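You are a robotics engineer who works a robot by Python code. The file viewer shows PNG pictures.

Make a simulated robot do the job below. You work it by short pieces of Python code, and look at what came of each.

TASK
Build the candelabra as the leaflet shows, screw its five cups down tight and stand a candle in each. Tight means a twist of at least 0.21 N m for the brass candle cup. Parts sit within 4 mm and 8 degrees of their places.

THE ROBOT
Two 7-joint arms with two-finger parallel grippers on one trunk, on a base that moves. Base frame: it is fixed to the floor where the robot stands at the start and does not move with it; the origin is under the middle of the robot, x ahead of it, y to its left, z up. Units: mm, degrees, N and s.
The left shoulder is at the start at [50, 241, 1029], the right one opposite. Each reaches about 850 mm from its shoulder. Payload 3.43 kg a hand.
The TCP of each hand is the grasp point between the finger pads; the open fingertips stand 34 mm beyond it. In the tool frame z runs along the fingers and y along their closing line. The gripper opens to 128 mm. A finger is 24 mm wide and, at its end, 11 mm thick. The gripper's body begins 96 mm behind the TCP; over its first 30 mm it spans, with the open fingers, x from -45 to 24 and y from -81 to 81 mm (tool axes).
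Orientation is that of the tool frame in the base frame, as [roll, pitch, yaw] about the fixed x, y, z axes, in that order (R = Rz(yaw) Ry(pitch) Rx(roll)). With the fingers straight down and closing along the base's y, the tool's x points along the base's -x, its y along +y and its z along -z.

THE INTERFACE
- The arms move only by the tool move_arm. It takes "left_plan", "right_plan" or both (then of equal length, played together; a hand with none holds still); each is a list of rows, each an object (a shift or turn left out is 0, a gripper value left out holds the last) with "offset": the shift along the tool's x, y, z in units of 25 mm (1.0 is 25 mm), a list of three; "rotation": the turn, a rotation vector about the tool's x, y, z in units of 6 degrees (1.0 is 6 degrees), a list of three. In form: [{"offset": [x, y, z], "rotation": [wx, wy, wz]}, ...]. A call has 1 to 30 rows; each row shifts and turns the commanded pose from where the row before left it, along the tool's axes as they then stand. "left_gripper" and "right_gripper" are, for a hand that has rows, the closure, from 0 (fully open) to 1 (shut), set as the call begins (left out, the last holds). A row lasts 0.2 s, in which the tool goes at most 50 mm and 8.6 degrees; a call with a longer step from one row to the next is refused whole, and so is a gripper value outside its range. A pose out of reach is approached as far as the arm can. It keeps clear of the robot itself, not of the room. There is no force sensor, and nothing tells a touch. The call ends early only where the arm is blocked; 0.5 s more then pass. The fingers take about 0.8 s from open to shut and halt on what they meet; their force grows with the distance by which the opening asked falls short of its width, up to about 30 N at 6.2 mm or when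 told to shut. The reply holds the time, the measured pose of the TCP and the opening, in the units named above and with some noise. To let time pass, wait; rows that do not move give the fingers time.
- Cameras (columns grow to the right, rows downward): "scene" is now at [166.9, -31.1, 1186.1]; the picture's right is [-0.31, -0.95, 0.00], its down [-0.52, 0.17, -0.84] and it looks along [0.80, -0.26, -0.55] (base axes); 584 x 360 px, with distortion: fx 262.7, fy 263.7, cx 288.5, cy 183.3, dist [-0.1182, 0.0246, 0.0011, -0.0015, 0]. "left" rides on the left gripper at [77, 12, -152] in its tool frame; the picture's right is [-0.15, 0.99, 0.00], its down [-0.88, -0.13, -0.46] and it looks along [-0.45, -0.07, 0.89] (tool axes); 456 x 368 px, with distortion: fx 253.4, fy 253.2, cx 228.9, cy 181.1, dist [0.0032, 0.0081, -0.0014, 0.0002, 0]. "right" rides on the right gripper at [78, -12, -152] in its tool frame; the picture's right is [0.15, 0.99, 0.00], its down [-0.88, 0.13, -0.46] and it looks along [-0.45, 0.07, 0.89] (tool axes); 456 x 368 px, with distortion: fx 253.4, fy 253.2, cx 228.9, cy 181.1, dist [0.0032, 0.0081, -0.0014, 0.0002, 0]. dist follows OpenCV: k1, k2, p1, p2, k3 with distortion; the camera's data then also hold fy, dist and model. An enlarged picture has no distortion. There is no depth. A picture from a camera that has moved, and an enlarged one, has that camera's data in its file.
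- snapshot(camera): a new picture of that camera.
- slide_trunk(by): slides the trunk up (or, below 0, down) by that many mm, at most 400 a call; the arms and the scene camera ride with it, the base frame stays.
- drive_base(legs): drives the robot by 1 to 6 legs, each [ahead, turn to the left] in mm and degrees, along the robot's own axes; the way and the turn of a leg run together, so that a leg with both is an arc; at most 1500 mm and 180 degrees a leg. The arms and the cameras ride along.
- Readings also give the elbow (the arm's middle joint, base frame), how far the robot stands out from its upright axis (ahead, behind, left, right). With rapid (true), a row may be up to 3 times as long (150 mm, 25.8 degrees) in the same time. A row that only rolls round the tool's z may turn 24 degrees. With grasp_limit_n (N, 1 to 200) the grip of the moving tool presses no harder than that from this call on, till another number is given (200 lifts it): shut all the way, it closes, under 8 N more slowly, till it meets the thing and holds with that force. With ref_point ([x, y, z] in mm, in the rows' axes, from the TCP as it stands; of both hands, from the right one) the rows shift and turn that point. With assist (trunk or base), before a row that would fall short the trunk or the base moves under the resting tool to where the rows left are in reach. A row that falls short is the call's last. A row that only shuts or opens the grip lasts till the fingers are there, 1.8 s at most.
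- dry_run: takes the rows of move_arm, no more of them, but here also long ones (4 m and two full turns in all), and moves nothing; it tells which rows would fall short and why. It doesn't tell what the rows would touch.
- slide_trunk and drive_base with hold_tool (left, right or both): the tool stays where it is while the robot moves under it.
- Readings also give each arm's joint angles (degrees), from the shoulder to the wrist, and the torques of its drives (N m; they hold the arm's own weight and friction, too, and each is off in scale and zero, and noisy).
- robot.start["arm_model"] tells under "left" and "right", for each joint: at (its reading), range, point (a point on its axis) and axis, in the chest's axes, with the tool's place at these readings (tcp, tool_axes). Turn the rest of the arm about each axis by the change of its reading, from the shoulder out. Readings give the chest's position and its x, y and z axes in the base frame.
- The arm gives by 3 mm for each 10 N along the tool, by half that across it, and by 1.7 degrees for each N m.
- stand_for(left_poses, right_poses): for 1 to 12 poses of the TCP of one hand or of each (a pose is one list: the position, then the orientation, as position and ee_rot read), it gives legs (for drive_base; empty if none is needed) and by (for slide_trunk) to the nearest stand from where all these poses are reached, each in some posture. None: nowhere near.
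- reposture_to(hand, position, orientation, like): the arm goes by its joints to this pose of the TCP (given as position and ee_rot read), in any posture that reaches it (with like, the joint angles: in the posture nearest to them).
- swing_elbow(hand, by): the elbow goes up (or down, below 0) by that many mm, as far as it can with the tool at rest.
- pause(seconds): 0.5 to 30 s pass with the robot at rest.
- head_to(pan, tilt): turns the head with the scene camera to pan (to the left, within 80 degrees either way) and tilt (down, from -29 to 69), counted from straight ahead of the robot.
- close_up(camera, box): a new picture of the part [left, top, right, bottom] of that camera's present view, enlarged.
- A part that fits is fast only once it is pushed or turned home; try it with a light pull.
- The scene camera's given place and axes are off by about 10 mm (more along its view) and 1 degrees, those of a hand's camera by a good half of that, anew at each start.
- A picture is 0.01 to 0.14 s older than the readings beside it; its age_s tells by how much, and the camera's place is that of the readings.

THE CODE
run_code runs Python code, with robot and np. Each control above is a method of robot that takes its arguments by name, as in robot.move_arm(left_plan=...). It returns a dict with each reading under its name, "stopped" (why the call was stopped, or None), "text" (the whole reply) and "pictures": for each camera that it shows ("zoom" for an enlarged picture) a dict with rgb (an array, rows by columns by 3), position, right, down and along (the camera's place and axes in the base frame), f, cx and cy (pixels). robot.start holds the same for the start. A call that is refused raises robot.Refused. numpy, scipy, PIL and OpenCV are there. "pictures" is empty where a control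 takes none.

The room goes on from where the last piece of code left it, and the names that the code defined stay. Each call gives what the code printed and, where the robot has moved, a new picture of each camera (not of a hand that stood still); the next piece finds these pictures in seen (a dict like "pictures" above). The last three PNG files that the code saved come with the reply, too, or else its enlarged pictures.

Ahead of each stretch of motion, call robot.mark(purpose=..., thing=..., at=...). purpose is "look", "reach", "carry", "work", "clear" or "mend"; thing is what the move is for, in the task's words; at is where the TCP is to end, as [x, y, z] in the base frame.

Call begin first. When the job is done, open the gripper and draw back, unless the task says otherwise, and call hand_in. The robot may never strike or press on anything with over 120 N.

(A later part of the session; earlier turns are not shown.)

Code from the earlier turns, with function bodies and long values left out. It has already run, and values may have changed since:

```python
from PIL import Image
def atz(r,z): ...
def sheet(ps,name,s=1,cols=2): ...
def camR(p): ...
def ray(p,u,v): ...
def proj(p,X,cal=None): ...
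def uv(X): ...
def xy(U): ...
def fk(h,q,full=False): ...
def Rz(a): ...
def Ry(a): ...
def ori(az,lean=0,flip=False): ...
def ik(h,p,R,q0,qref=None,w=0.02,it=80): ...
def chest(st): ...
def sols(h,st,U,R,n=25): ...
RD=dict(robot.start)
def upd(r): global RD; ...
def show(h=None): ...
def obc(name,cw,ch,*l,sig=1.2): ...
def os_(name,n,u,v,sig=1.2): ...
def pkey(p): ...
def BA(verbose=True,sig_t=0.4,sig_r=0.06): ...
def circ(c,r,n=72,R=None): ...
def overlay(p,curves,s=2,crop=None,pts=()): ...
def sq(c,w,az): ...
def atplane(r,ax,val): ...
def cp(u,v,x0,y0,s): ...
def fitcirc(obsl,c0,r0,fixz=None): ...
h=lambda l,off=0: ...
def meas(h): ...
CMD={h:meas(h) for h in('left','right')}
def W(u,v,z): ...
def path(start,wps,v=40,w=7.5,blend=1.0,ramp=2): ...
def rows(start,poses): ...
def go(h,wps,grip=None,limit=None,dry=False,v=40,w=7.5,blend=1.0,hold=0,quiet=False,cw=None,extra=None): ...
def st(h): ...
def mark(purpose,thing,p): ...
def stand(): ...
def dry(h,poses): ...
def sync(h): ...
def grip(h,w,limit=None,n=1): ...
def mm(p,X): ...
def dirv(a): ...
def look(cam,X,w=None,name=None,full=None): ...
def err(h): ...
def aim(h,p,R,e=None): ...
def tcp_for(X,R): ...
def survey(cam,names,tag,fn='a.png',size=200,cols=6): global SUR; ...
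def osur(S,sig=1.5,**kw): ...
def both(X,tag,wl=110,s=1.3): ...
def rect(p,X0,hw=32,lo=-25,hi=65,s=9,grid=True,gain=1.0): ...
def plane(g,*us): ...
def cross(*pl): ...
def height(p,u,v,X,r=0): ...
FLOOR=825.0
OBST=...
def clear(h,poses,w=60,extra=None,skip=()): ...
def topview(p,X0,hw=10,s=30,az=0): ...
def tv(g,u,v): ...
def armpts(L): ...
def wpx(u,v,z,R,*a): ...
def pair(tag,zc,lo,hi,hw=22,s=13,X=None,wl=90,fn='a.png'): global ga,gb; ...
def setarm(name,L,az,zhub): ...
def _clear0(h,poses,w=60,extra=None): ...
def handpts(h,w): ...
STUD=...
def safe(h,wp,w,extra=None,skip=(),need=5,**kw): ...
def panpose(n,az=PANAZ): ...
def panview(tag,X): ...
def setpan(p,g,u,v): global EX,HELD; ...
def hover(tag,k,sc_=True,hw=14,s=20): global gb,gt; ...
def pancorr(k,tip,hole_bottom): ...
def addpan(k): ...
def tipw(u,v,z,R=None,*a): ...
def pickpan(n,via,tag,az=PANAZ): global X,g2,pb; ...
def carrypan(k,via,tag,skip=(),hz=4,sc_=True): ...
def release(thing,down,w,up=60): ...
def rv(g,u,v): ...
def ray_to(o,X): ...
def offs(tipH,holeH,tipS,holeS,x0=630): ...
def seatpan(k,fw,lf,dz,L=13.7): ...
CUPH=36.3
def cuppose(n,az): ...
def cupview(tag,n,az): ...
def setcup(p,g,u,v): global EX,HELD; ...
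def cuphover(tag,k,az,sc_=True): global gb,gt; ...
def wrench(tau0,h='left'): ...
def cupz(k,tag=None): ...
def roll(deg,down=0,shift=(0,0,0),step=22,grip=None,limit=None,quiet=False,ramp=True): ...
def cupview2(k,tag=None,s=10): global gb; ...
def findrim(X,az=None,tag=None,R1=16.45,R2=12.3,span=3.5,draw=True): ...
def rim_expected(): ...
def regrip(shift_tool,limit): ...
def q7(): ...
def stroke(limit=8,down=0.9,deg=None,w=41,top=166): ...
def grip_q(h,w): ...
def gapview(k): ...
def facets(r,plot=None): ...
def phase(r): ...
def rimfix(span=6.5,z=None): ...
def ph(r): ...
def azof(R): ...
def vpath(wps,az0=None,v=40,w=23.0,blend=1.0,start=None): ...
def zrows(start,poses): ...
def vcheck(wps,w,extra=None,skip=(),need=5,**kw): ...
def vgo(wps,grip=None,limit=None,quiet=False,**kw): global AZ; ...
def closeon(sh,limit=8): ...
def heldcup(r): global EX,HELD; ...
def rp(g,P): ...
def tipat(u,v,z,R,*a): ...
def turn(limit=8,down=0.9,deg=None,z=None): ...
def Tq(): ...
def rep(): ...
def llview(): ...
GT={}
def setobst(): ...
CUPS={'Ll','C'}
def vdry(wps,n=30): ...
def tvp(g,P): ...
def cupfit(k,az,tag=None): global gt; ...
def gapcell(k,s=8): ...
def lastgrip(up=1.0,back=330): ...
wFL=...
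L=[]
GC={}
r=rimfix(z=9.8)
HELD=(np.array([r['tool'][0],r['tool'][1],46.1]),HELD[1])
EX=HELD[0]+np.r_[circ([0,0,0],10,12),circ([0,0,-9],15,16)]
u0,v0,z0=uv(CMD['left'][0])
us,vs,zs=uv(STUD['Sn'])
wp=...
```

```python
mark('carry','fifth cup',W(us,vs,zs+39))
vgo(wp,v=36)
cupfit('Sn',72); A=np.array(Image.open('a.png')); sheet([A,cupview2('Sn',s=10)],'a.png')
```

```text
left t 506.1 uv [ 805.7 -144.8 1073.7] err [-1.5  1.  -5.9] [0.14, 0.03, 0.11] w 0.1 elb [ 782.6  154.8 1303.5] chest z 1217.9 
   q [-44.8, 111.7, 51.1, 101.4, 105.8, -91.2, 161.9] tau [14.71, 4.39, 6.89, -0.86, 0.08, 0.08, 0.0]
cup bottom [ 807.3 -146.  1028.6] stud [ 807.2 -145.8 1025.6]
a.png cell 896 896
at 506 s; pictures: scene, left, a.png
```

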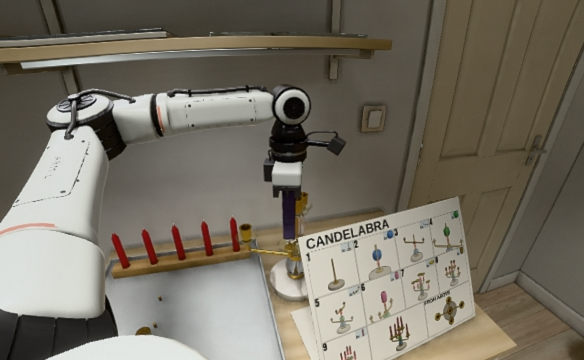

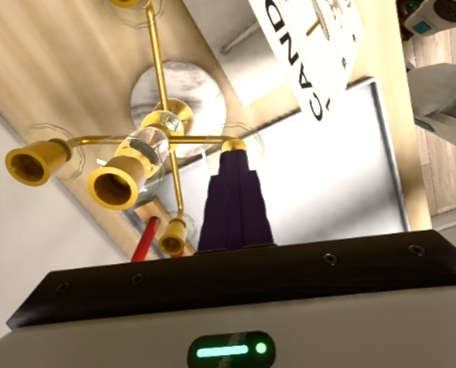

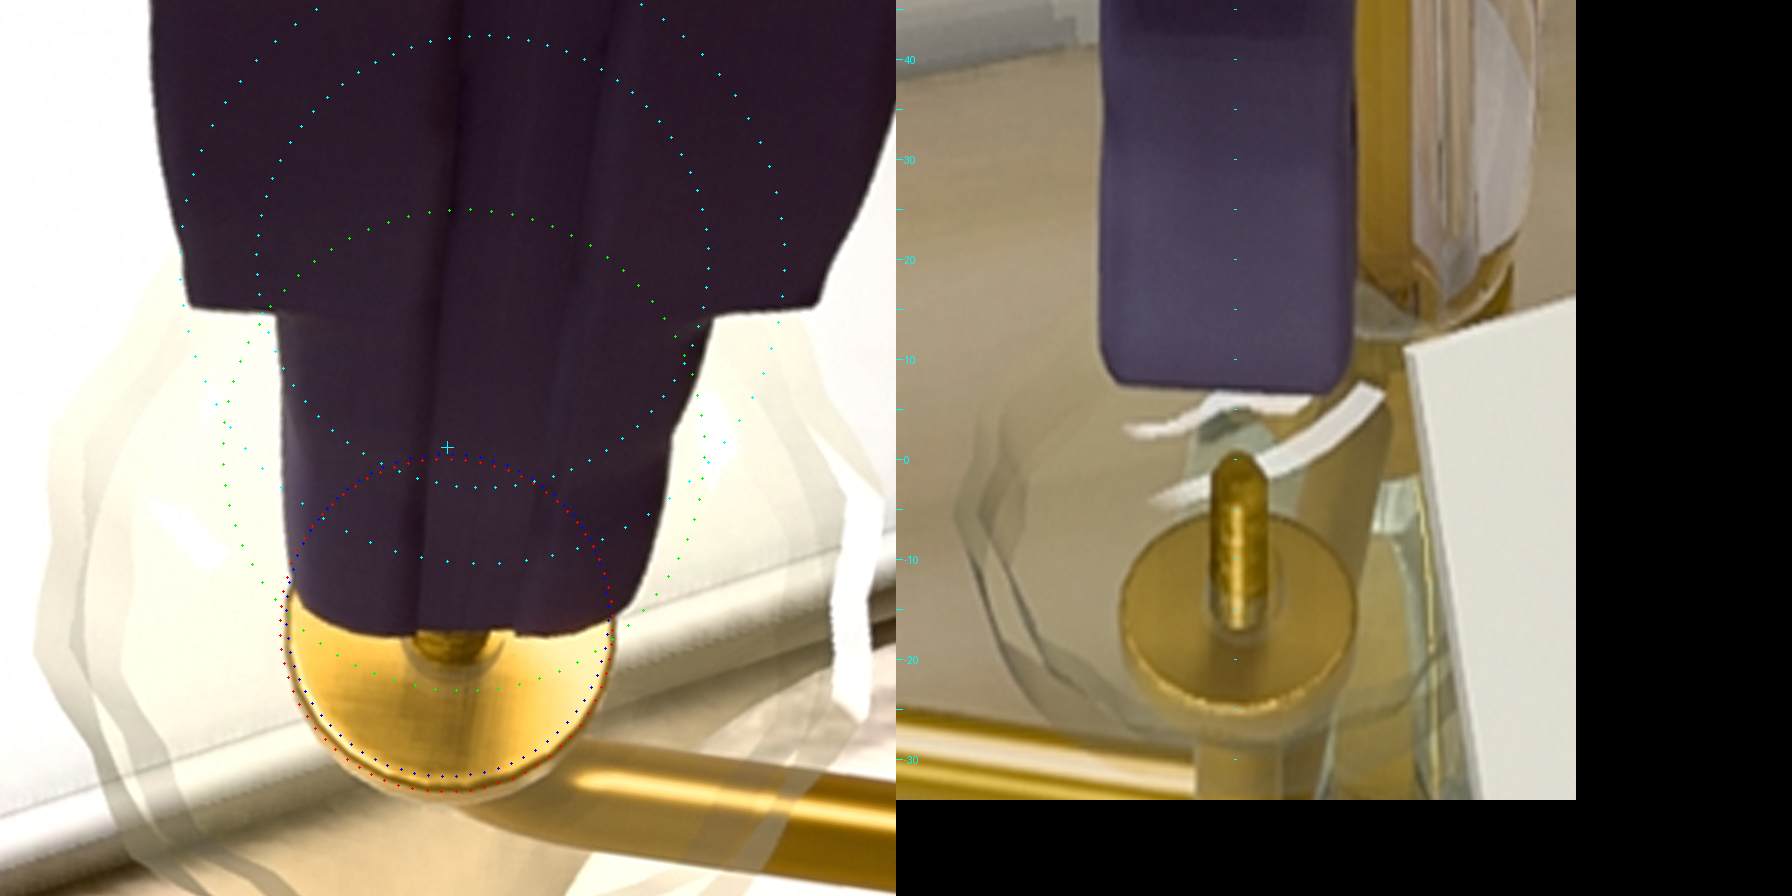

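```python
f_=robot.snapshot(camera='scene')['pictures']['scene']; f_['cam']='scene'
X=atz(ray(f_,143,331),FLOOR+15); print(uv(X))
q=look('scene',X,None); i,g=topview(q,X,hw=45,s=7,az=0); g['p']=q
sheet([q['rgb'],i],'a.png',1,2)
```

```text
[799.5 201.6 840. ]
a.png cell 630 630
at 506 s; pictures: a.png
```

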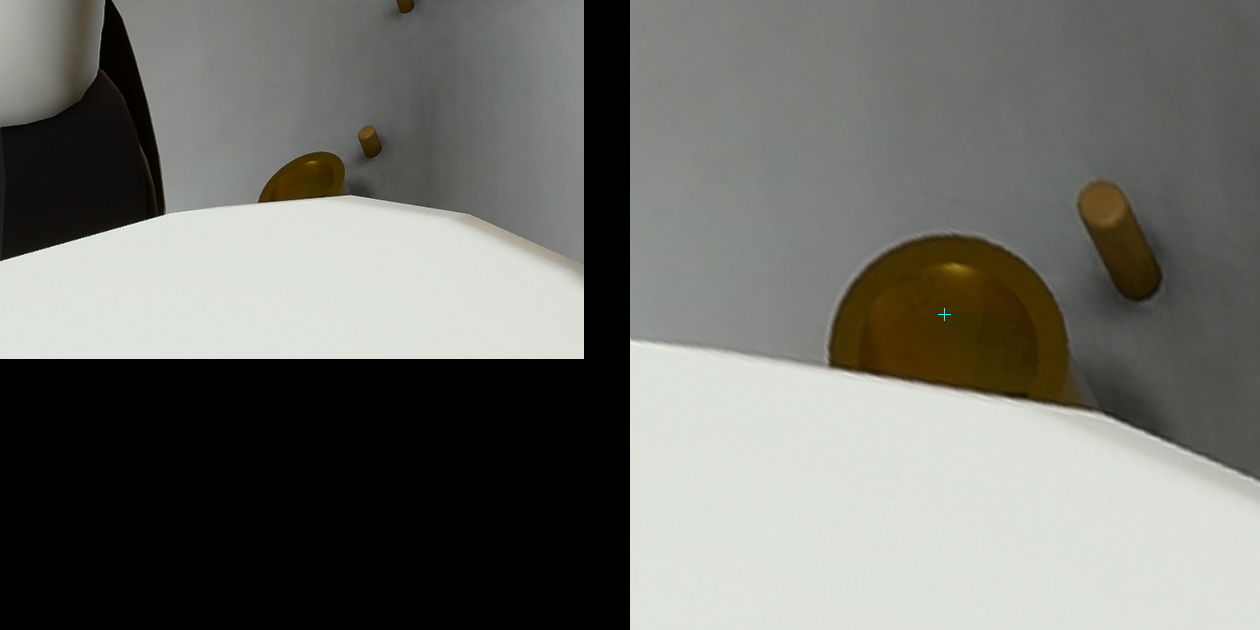

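```python
Xc=atz(ray(q,*proj(q,tv(g,319,354))),FLOOR+CUPH); uc_,vc_,_=uv(Xc); print(uc_,vc_)
OBST['cupX']=(uc_,vc_,17,862); u0,v0,z0=uv(CMD['left'][0])
wp=[(u0,v0+8,z0+14,71,14),(812,-50,1080,62),(795,130,970,42),(uc_,vc_,935,32,25),(uc_,vc_,916,30,14)]
assert vcheck(wp,46,skip=()); print(vdry(wp+[(uc_,vc_,873,30)]))
mark('mend','dropped fifth cup',W(uc_,vc_,873))
vgo(wp,grip=46)
r=findrim(Xc,span=7); print(uv(r['X']),r['tool'],r['k'],r['score'])
sheet([r['im']],'a.png',1,1)
```

```text
777.779766101075 191.70194363544172
15 rows {'leaflet': (16, 0.0), 'panC': (17, 0.0), 'cupX': (21, 14.0), 'cupC': (24, 0.0), 'panSn': (25, 0.0), 'pink': (28, 0.0)} every row is in reach
every row is in reach
left t 509.5 uv [776.4 193.6 911.2] err [-1.4  1.9 -4.8] [0.0, 0.0, 0.41] w 45.3 elb [ 551.2  377.7 1076. ] chest z 1218.5 
   q [-57.4, 32.0, 69.9, 127.2, 67.1, -105.0, 73.5] tau [-3.24, 3.42, 5.1, 2.67, 0.04, 0.2, -0.06]
[777.3 191.7 861.3] [ 0.6 -1.2 50.4] 1.0124090720551528 18.079842238128556
a.png cell 384 384
at 509 s; pictures: scene, left, a.png
```

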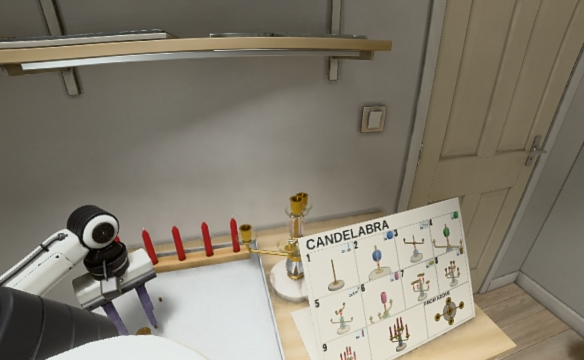

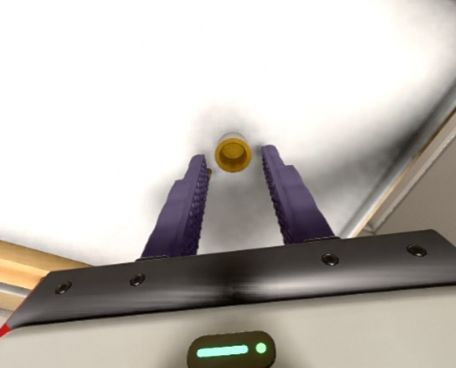

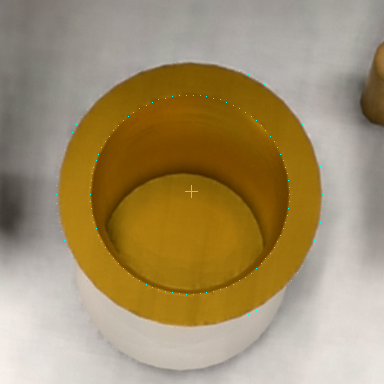

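```python
wp=[(778,190.5,885,30,16),(778,190.5,876.5,30,5)]
assert vcheck(wp,45,skip=('cupX',)); vgo(wp)
r=rimfix(); print(uv(r['X']),r['tool'],r['tool2'],r['k'])
```

```text
6 rows {'peg1': (13, 4.0), 'floor': (17, 5.0)} every row is in reach
left t 510.9 uv [776.1 191.5 871.9] err [-1.9  1.  -4.6] [0.0, 0.0, 0.51] w 45.3 elb [ 540.8  376.8 1071.3] chest z 1218.5 
   q [-56.3, 30.2, 62.9, 124.9, 61.7, -99.5, 72.1] tau [-3.63, 3.38, 4.74, 2.77, -0.02, 0.25, -0.06]
[778.  191.7 863.4] [-0.2  0.4 11. ] [-0.4  0.4 11.4] 1.0045300705244309
at 511 s; pictures: scene, left, 1400_zoom.png
```

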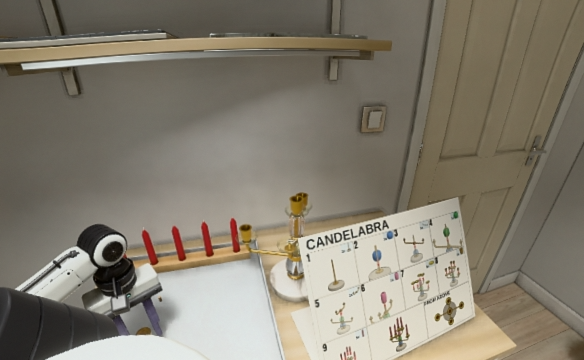

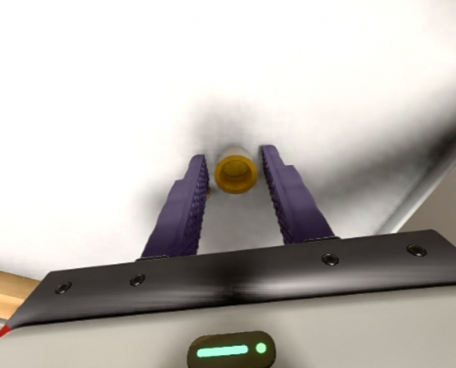

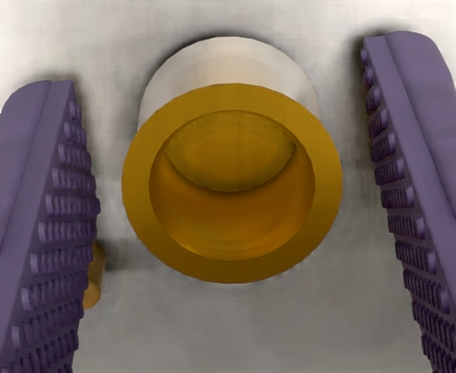

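```python
grip('left',0,limit=200)
r=rimfix(z=11.2); print(uv(r['X']),r['tool'],r['tool2'],r['k']); HELD=(np.array([r['tool'][0],r['tool'][1],47.5]),HELD[1]); EX=HELD[0]+np.r_[circ([0,0,0],10,12),circ([0,0,-9],15,16)]; del OBST['cupX']
u0,v0,z0=uv(CMD['left'][0])
wa=[(u0,v0-2,z0+32,31,14),(800,70,925,40),(812,-20,1005,52)]
wb=[(812,-75,1095,61),(us+2,vs+10,1104,68,24),(us,vs,zs+47.5+20,71,10),(us,vs,zs+47.5+10,72,5)]
assert vcheck(wa+wb,30,EX,skip=('StudSn',),v=26)
vgo(wa,v=26)
if RD['left_width']>25:
    vgo(wb,v=26); cupfit('Sn',72); A=np.array(Image.open('a.png')); sheet([A,cupview2('Sn',s=10)],'a.png')
```

```text
left t 512.2 uv [776.  191.8 871.8] err [-2.   1.3 -4.7] [-0.17, -0.15, 0.11] w 30.0 elb [ 540.8  376.8 1071.3] chest z 1218.5 
   q [-56.4, 30.2, 62.9, 124.9, 61.8, -99.4, 71.8] tau [-2.86, 3.2, 5.08, 2.96, 0.08, 0.1, -0.01]
[778.6 192.1 861.6] [-0.4  0.  11.2] [-0.4  0.  11.2] 1.0068797741397486
24 rows {'floor': (7, 0.0), 'panSn': (12, 23.0), 'peg1': (14, 0.0), 'leaflet': (22, 23.0), 'panC': (24, 21.0), 'SendSn': (24, 23.0)} every row is in reach
left t 515.4 uv [810.8 -18.4 999.1] err [-1.2  1.6 -5.9] [0.16, 0.12, 0.31] w 30.0 elb [ 753.1  269.1 1168.5] chest z 1218.3 
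   q [-36.4, 78.4, 46.2, 118.5, 86.3, -102.7, 134.6] tau [8.45, 6.96, 6.24, 0.9, 0.08, 0.23, 0.0]
left t 518.1 uv [ 809.1 -144.1 1078. ] err [ 1.9  1.7 -5.1] [0.08, -0.05, 0.01] w 30.0 elb [ 783.5  152.9 1307.2] chest z 1216.7 
   q [-41.5, 112.7, 47.2, 101.0, 107.1, -90.1, 161.1] tau [15.25, 4.91, 6.84, -1.05, 0.05, 0.17, -0.05]
cup bottom [ 809.  -145.3 1032.5] stud [ 807.2 -145.8 1025.6]
a.png cell 896 896
at 518 s; pictures: scene, left, a.png
```

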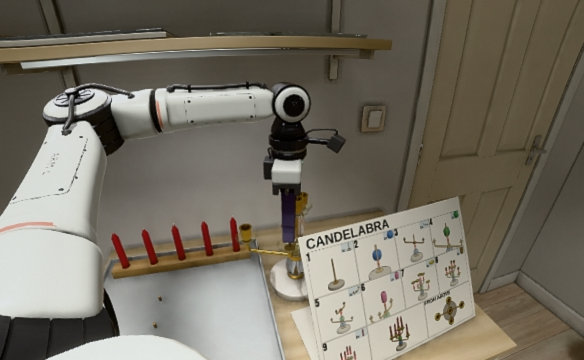

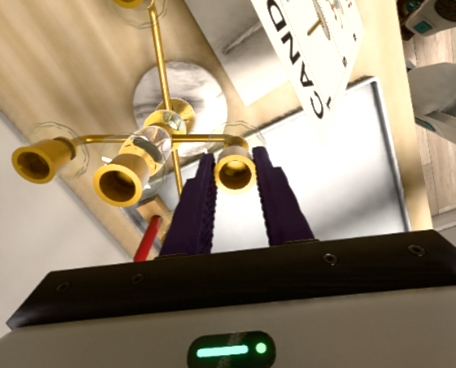

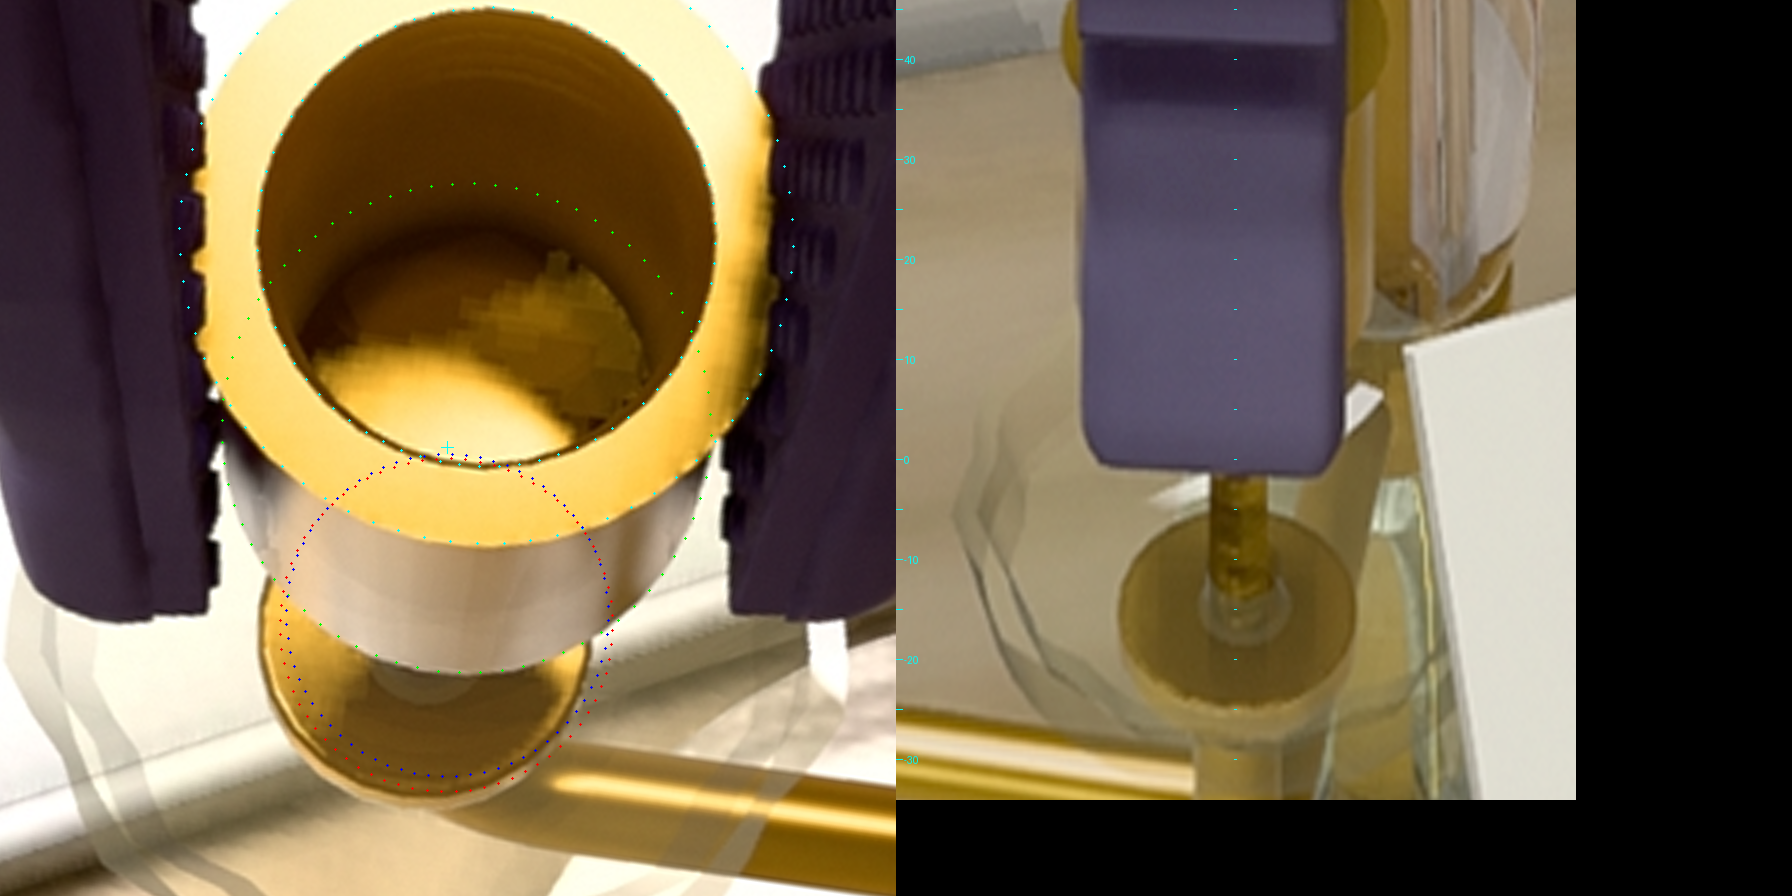

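```python
p0,R0=CMD['left']
go('left',[(p0+R0@[1.2,1.3,2.0],R0),(p0+R0@[1.2,1.3,4.5],R0)],v=1.7,blend=0); cupfit('Sn',72); A=np.array(Image.open('a.png')); sheet([A,cupview2('Sn',s=10)],'a.png')
```

```text
left t 519.1 uv [ 806.2 -144.1 1074.3] err [ 0.6  2.5 -4.3] [-0.0, -0.0, -0.09] w 30.0 elb [ 783.5  152.9 1307.2] chest z 1216.7 
   q [-41.8, 112.7, 47.0, 101.5, 106.9, -89.4, 161.5] tau [14.28, 4.85, 6.82, -1.5, 0.08, 0.19, -0.06]
cup bottom [ 807.9 -145.5 1028.2] stud [ 807.2 -145.8 1025.6]
a.png cell 896 896
at 519 s; pictures: scene, left, a.png
```

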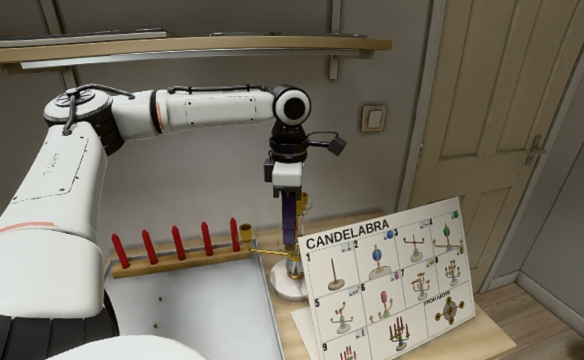

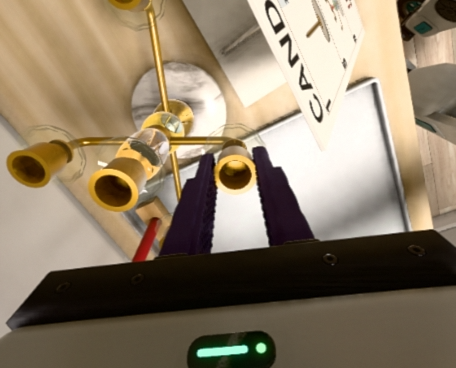

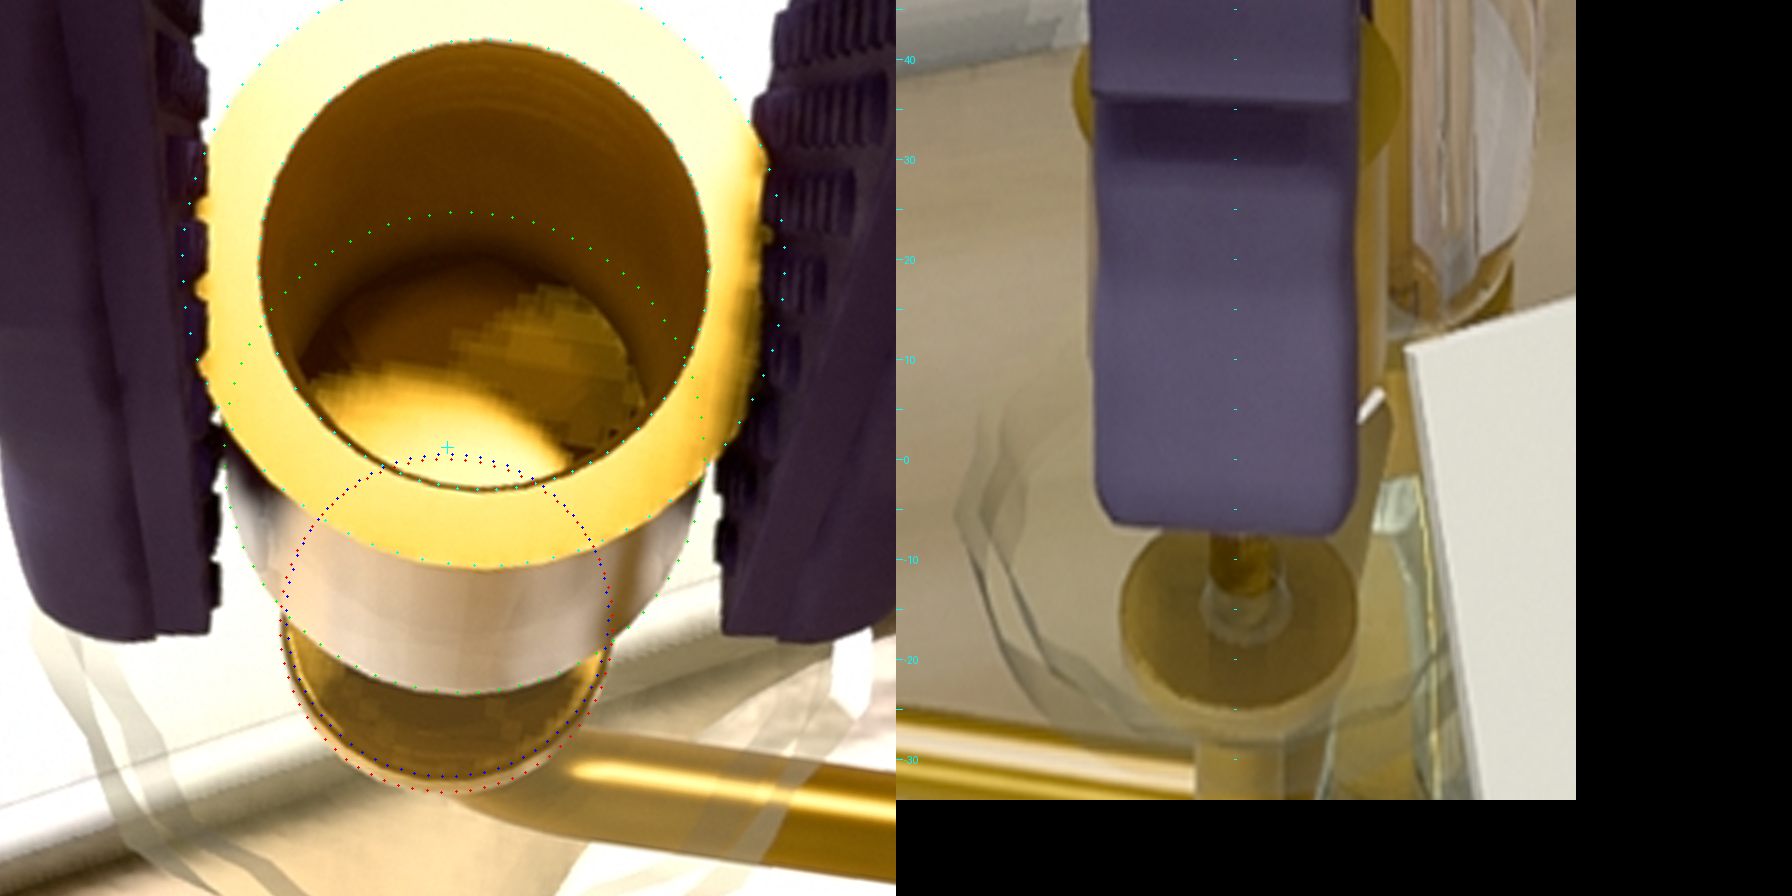

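```python
tau0=np.array(RD['left_joint torques']); p0,R0=CMD['left']
go('left',[(p0+R0@[0.2,0,6],R0)],v=2,blend=0); F=wrench(tau0); print(F)
if F[0][2]<3:
    p0,R0=CMD['left']; go('left',[(p0+R0@[0,0,3.6],R0)],v=1.4,blend=0); print(wrench(tau0))
cupfit('Sn',72); A=np.array(Image.open('a.png')); sheet([A,cupview2('Sn',s=10)],'a.png')
```

```text
left t 520.2 uv [ 806.1 -144.9 1069. ] err [ 0.5  1.8 -3.6] [0.08, -0.05, -0.09] w 30.0 elb [ 784.6  153.5 1306.2] chest z 1216.7 
   q [-42.2, 112.6, 46.6, 101.9, 106.5, -88.6, 161.6] tau [14.2, 5.17, 6.97, -1.5, 0.14, 0.21, -0.06]
(array([ 0.2,  0.1, -0.2]), 0.0)
left t 521.0 uv [ 805.8 -146.2 1065.2] err [ 0.2  0.6 -3.8] [0.06, -0.28, 0.01] w 30.0 elb [ 783.6  156.2 1304.1] chest z 1216.8 
   q [-42.4, 112.6, 46.4, 102.1, 106.3, -88.2, 161.9] tau [12.7, 5.05, 5.89, -0.42, 1.18, 0.12, -0.07]
(array([ 4.1, -0.3,  2.9]), -0.01)
cup bottom [ 806.3 -146.7 1019.4] stud [ 807.2 -145.8 1025.6]
a.png cell 896 896
at 521 s; pictures: scene, left, a.png
```

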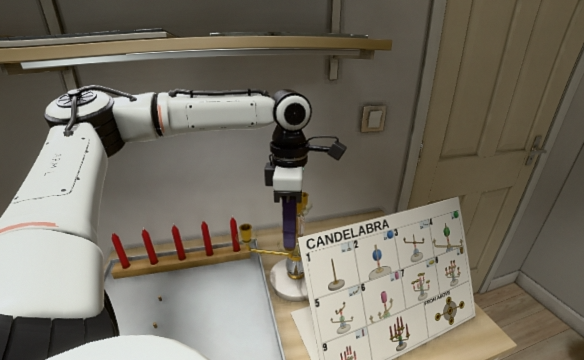

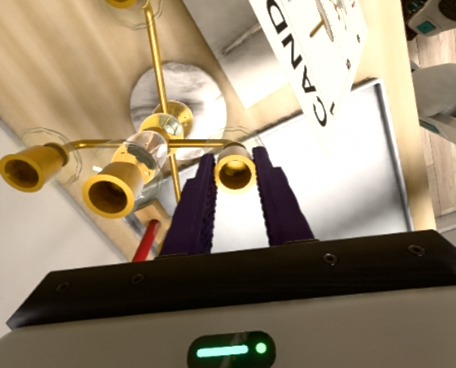

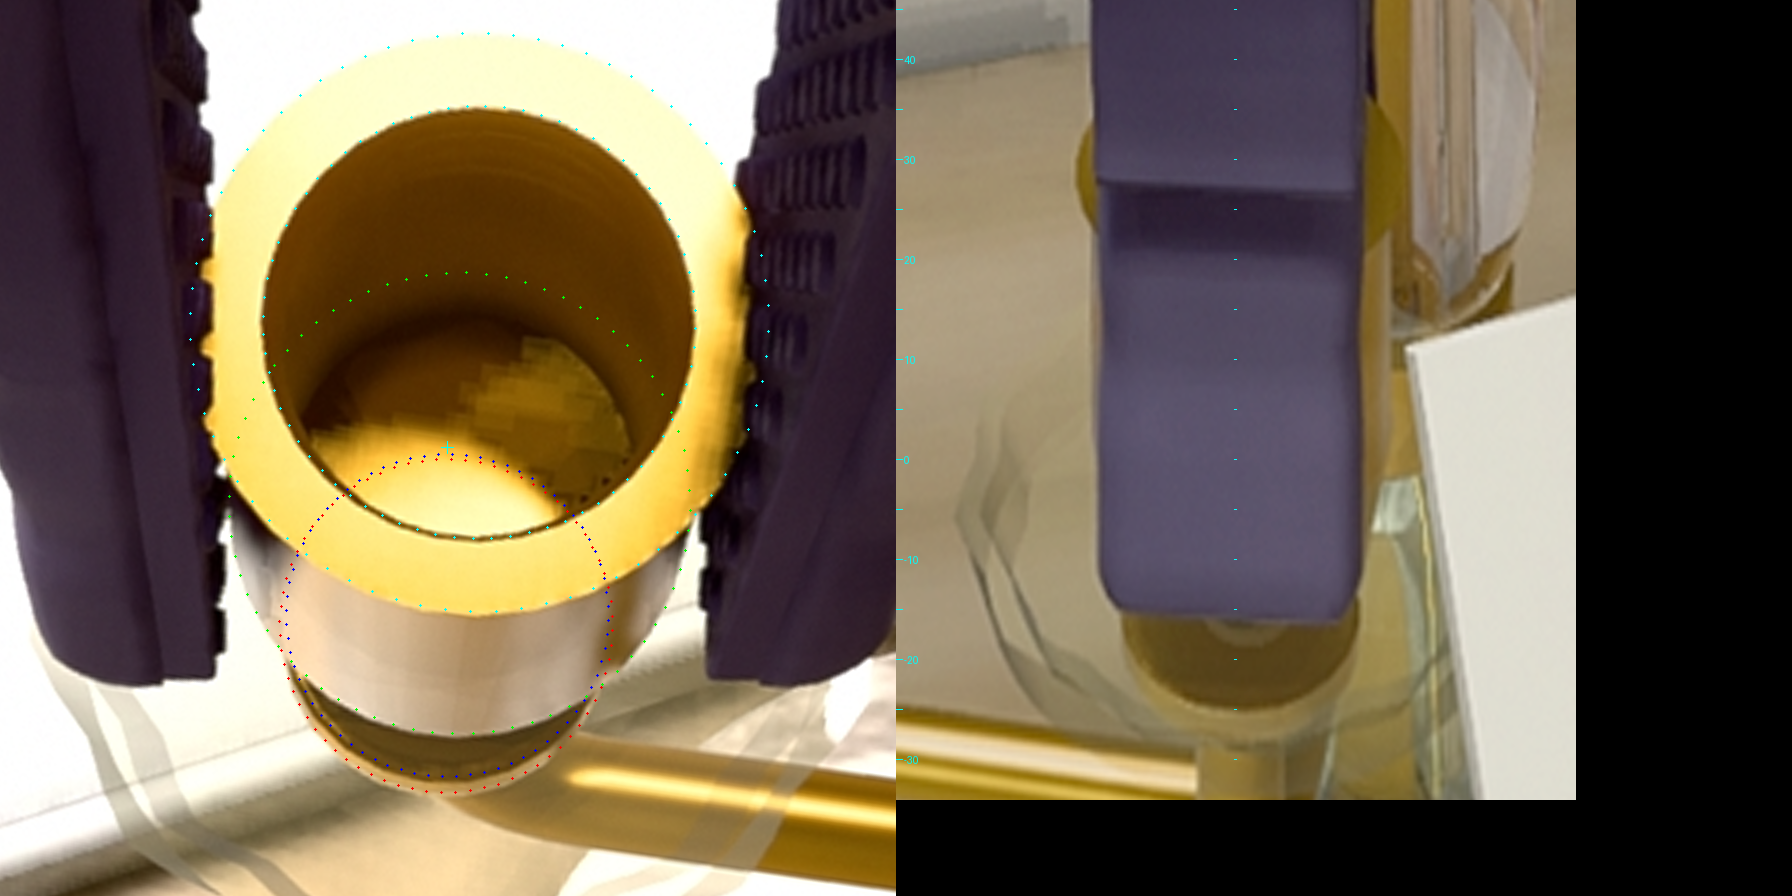

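```python
p0,R0=CMD['left']; c=clear('left',[(p0-[0,0,4],R0@Rz(a)) for a in range(0,331,10)],41,None,('StudSn',)); print(c); assert c['leaflet'][0]>=6
mark('work','fifth cup: screw it down',CMD['left'][0]-[0,0,4])
roll(q7()+167,0.4,shift=W(0.6,0,0),step=23.5); print(wrench(tau0),Tq()); L=[cupview2('Sn',s=7)]
for i in range(3):
    grip_q('left',41); roll(-(167-q7()),step=23.5,quiet=True); turn(); L.append(cupview2('Sn',s=7))
    if Tq()>0.12: break
sheet(L,'a.png',1,4)
```

```text
{'panSn': (7, 0.0), 'leaflet': (13, 13.5), 'panC': (17, 2.5), 'SendSn': (20, 12.5), 'cupC': (25, 20.5), 'pink': (28, 2.5)}
left t 524.5 uv [ 805.  -145.5 1065. ] err [-1.1  1.2 -3.6] [-0.0, -0.0, 0.01] w 30.0 elb [ 787.9  154.9 1291.6] chest z 1217.2 
   q [-49.3, 110.7, 55.2, 102.0, 103.7, -91.2, -166.2] tau [13.53, 4.84, 6.69, -0.91, 0.21, 0.15, -0.05]
(array([ 0.6, -0.1,  1.1]), 0.01) 0.015
rim [-0.1  1.2 11. ] [-0.3  1.1 11.5] k 1.004 t 534.4 w 30.6 29.8 q7 -163.6 F (array([ 3.3, -0.6,  0.6]), 0.0) T 0.02 z 1063.1
rim [-1.3 -0.1 11. ] [-0.5  0.   9.3] k 1.017 t 543.7 w 29.8 29.8 q7 -163.8 F (array([ 3.6, -0.6, -0.2]), -0.02) T 0.04 z 1061.1
rim [-1.4 -1.1 11. ] [-0.3 -1.   8.7] k 1.021 t 553.6 w 29.7 29.7 q7 -164.0 F (array([-0.2, -0.2, -0.8]), -0.02) T 0.04 z 1059.3
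a.png cell 476 560
at 554 s; pictures: scene, left, a.png
```

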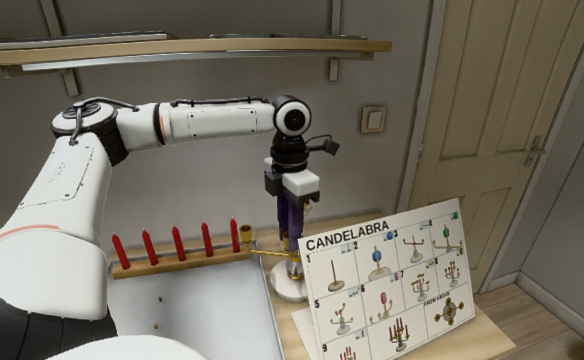

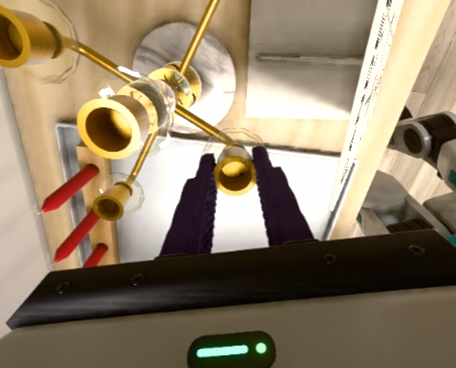

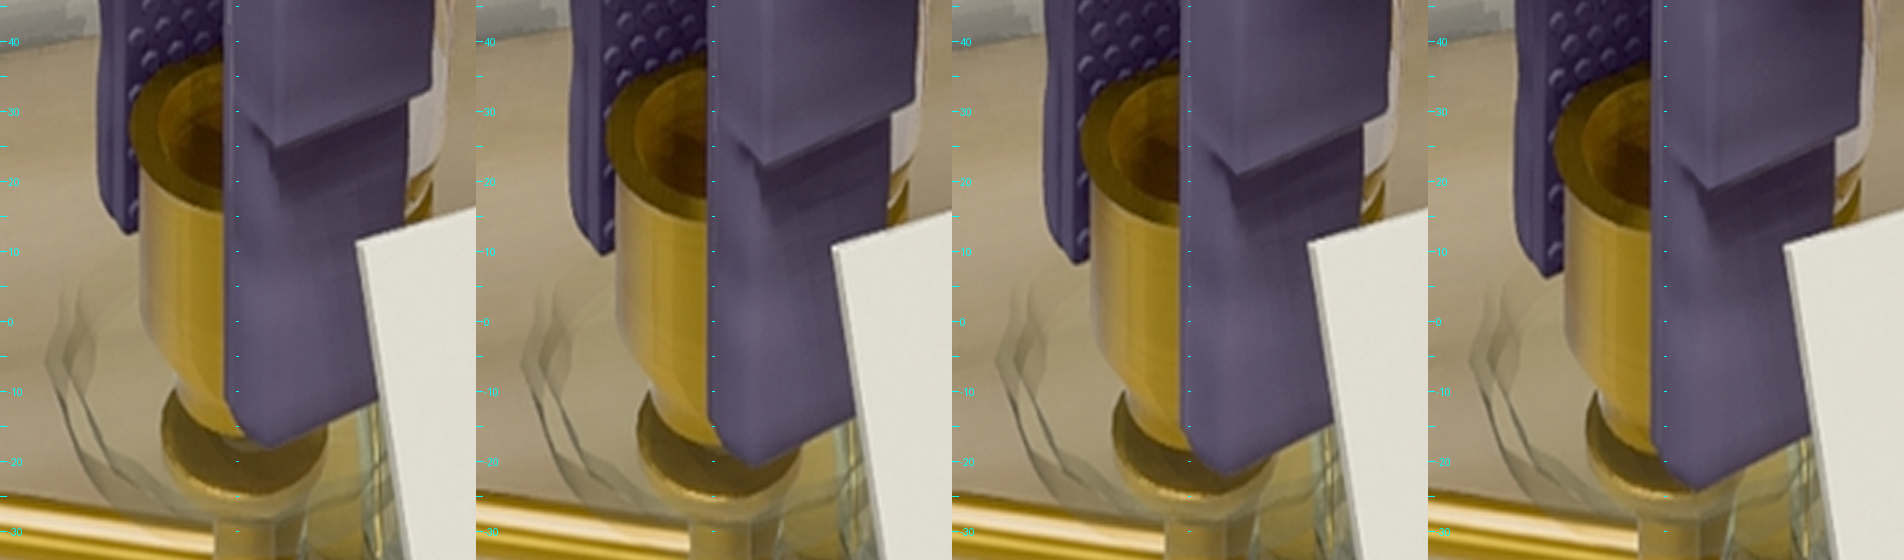

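```python
lastgrip(2.5); roll(160,0.3,step=22,quiet=True); rep()
if Tq()<0.22: roll(80,0.15,step=16,quiet=True); rep()
sheet([cupview2('Sn',s=7),llview()],'a.png')
```

```text
rim [-0.1 -0.3 11. ] [-0.4 -0.4 11.7] k 1.003
t 558.5 q7 162.1 w 29.2 T 0.07 F [ 1.8 -0.5  0.4] phase 3.6 rim [-0.5  0.1 11.9]
t 560.7 q7 5.0 w 29.2 T 0.17 F [ 2.5 -0.2  1. ] phase 3.6 rim [-0.4 -0.  11.7]
t 562.2 q7 -74.4 w 30.1 T 0.30 F [ 5.2  1.7 -1.1] phase 5.1 rim [-2.8 -0.  12.8]
a.png cell 476 560
at 562 s; pictures: scene, left, a.png
```

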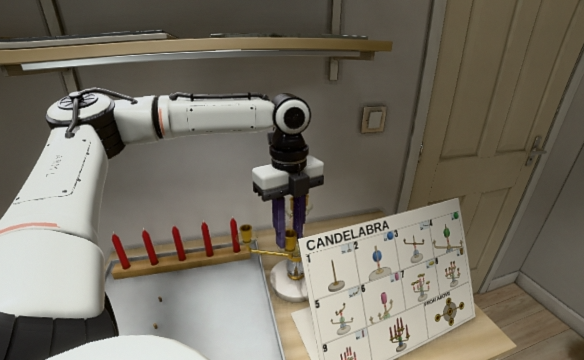

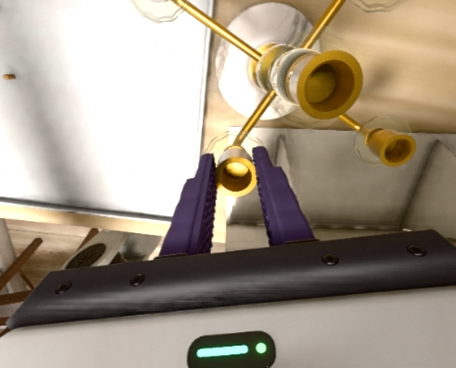

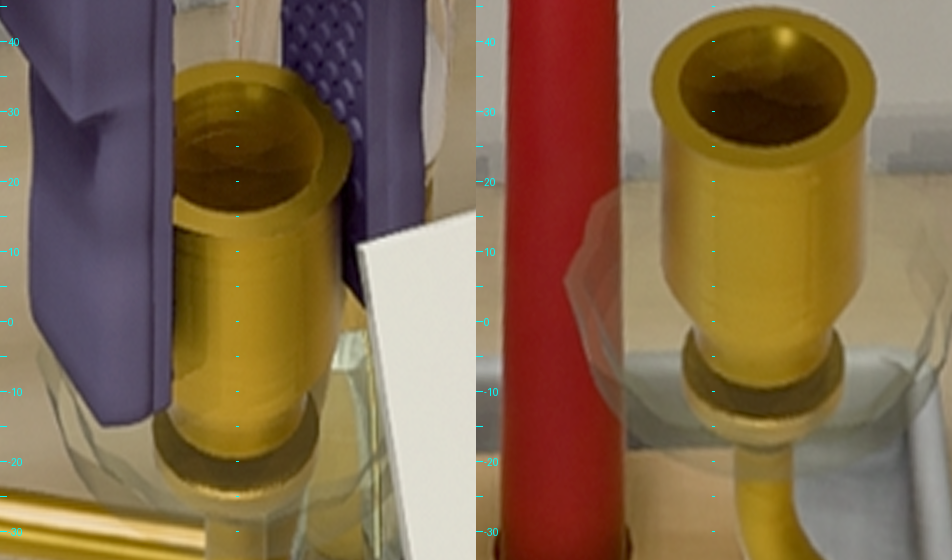

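```python
mark('clear','fifth cup',CMD['left'][0]+[0,0,35]); grip_q('left',43)
AZ=azof(CMD['left'][1]); AZ-=360*(AZ>0); r=rimfix(); cC=r['t']+r['R']@r['tool2']; print(AZ,uv(cC),r['tool2'])
CUPS.add('Sn'); setobst(); L=[]
for k in('C','Lr'):
    rr=findrim(STUD[k]+[0,0,25],span=5) if k=='Lr' else None
    X=STUD[k]+[0,0,25]; p=look('left',X,130 if k=='C' else 70,'top4_'+k); i,GT[k]=topview(p,X,hw=26,s=8,az=0); GT[k]['p']=p; L.append(i)
    if rr: print(k,uv(rr['X']),rr['k'])
for k in('Sn','Ll'):
    q=look('scene',STUD[k]+[0,0,15],None); i,GT['s'+k]=rect(q,STUD[k],hw=26,lo=-10,hi=42,s=8,gain=1.2); L.append(i)
sheet(L,'a.png',1,4)
u0,v0,z0=uv(CMD['left'][0]); CU=1023.5; CV=[292.6,211.1,129.5,48.2,-33.2]
for i in range(5): OBST['cand%d'%(i+1)]=(CU,CV[i],10.5,973)
wp=[(u0,v0,z0+36,AZ+4,14),(815,-80,1098,AZ+25),(940,-20,1060,-75),(CU,CV[4],1025,-30,25),(CU,CV[4],985,-20,20)]
vcheck(wp,43,skip=('cupSn',)); vcheck(wp+[(CU,CV[4],908,-20,20)],43,skip=('cupSn','cand5'))
ul,vl,zl=uv(STUD['Lr'])
print(vdry(wp+[(CU,CV[4],908,-20),(CU,CV[4],960,-20),(960,20,1040,-20),(830,-60,1140,-20),(820,-200,1145,-20),(ul,vl,1120,-20),(ul,vl,1044,-20)]))
```

```text
-164.7999999999999 [ 807.1 -145.2 1050.5] [ 0.7 -0.1 12.4]
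Lr [ 827.8 -299.7  991.4] 0.9963766780913
a.png cell 416 416
23 rows {'cand5': (11, 22.0), 'panSn': (13, 0.0), 'StudSn': (21, 0.0), 'cupLl': (21, 16.0), 'panC': (24, 2.5), 'SendSn': (27, 0.0)} every row is in reach
26 rows {'panSn': (14, 0.0), 'cupLl': (21, 15.5), 'StudSn': (22, 0.0), 'panC': (24, 2.5), 'cand4': (27, 24.0), 'SendSn': (28, 0.0)} every row is in reach
every row is in reach
at 563 s; pictures: scene, left, a.png
```

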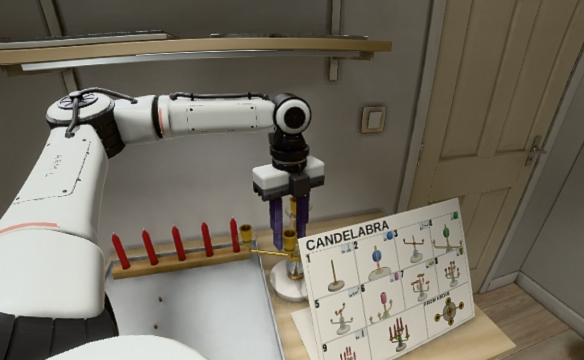

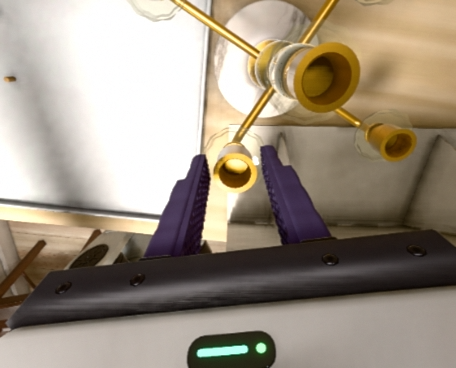

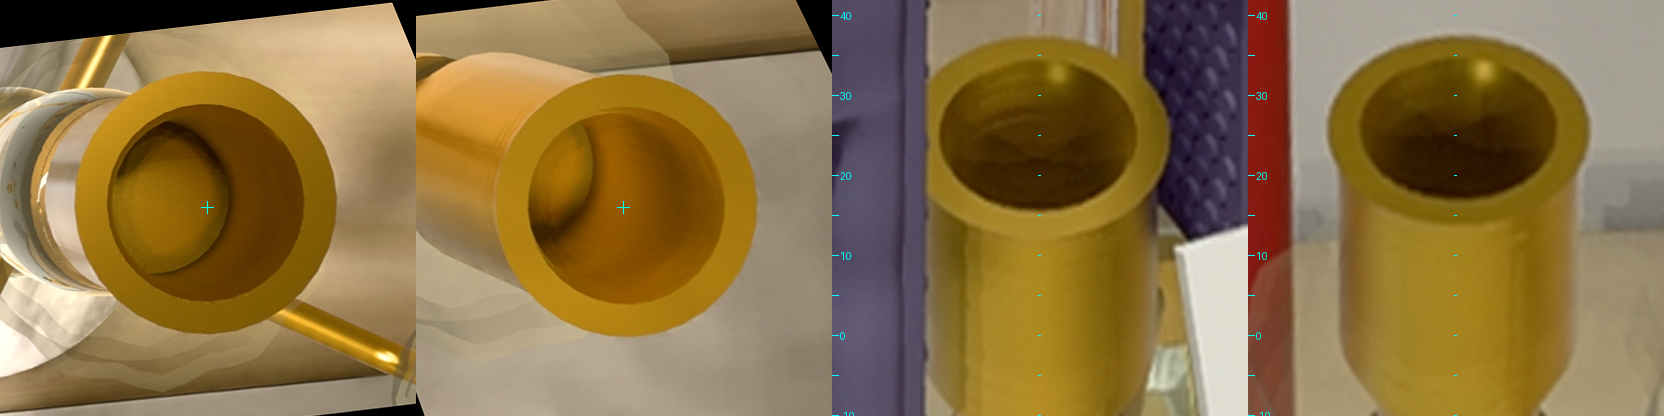

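```python
STUD['C']=W(880.6,-181.8,1062.3); STUD['Lr']=W(827.8,-299.6,965.8); STUD['Ll']=W(933.2,-62.8,965.3); STUD['Sn']=W(807.2,-145.5,1025.4); setobst()
wp=[(u0,v0,z0+36,AZ+4,14),(815,-80,1100,AZ+25),(940,-15,1068,-75),(CU,CV[4],1030,-28,25),(CU,CV[4],1000,-20,14)]
assert vcheck(wp,43,skip=('cupSn',))
mark('reach','first candle',W(CU,CV[4],907))
vgo(wp)
X=W(CU,CV[4],0); a=look('left',X+[0,0,920],150,'cand5_l'); b=look('scene',X+[0,0,930],None,'cand5_s')
ia,ga=rect(a,X,hw=28,lo=835,hi=985,s=6); ib,gb=rect(b,X,hw=28,lo=835,hi=985,s=6); it,gt=topview(a,X+[0,0,965],hw=28,s=6,az=-20); sheet([ia,ib,it],'a.png',1,3)
```

```text
23 rows {'cand5': (11, 22.0), 'panSn': (14, 0.0), 'StudSn': (21, 0.0), 'panC': (24, 2.5), 'SendSn': (27, 0.0), 'cupLl': (27, 16.0)} every row is in reach
left t 568.0 uv [1023.9  -32.9  995.5] err [ 0.4  0.3 -4.5] [-0.23, -0.33, -0.09] w 42.8 elb [ 789.2  155.3 1275. ] chest z 1214.6 
   q [-51.6, 109.9, 34.1, 58.9, 110.4, -80.2, 22.8] tau [13.5, 6.34, 5.13, -1.42, 0.08, 0.19, -0.04]
a.png cell 336 900
at 568 s; pictures: scene, left, a.png
```

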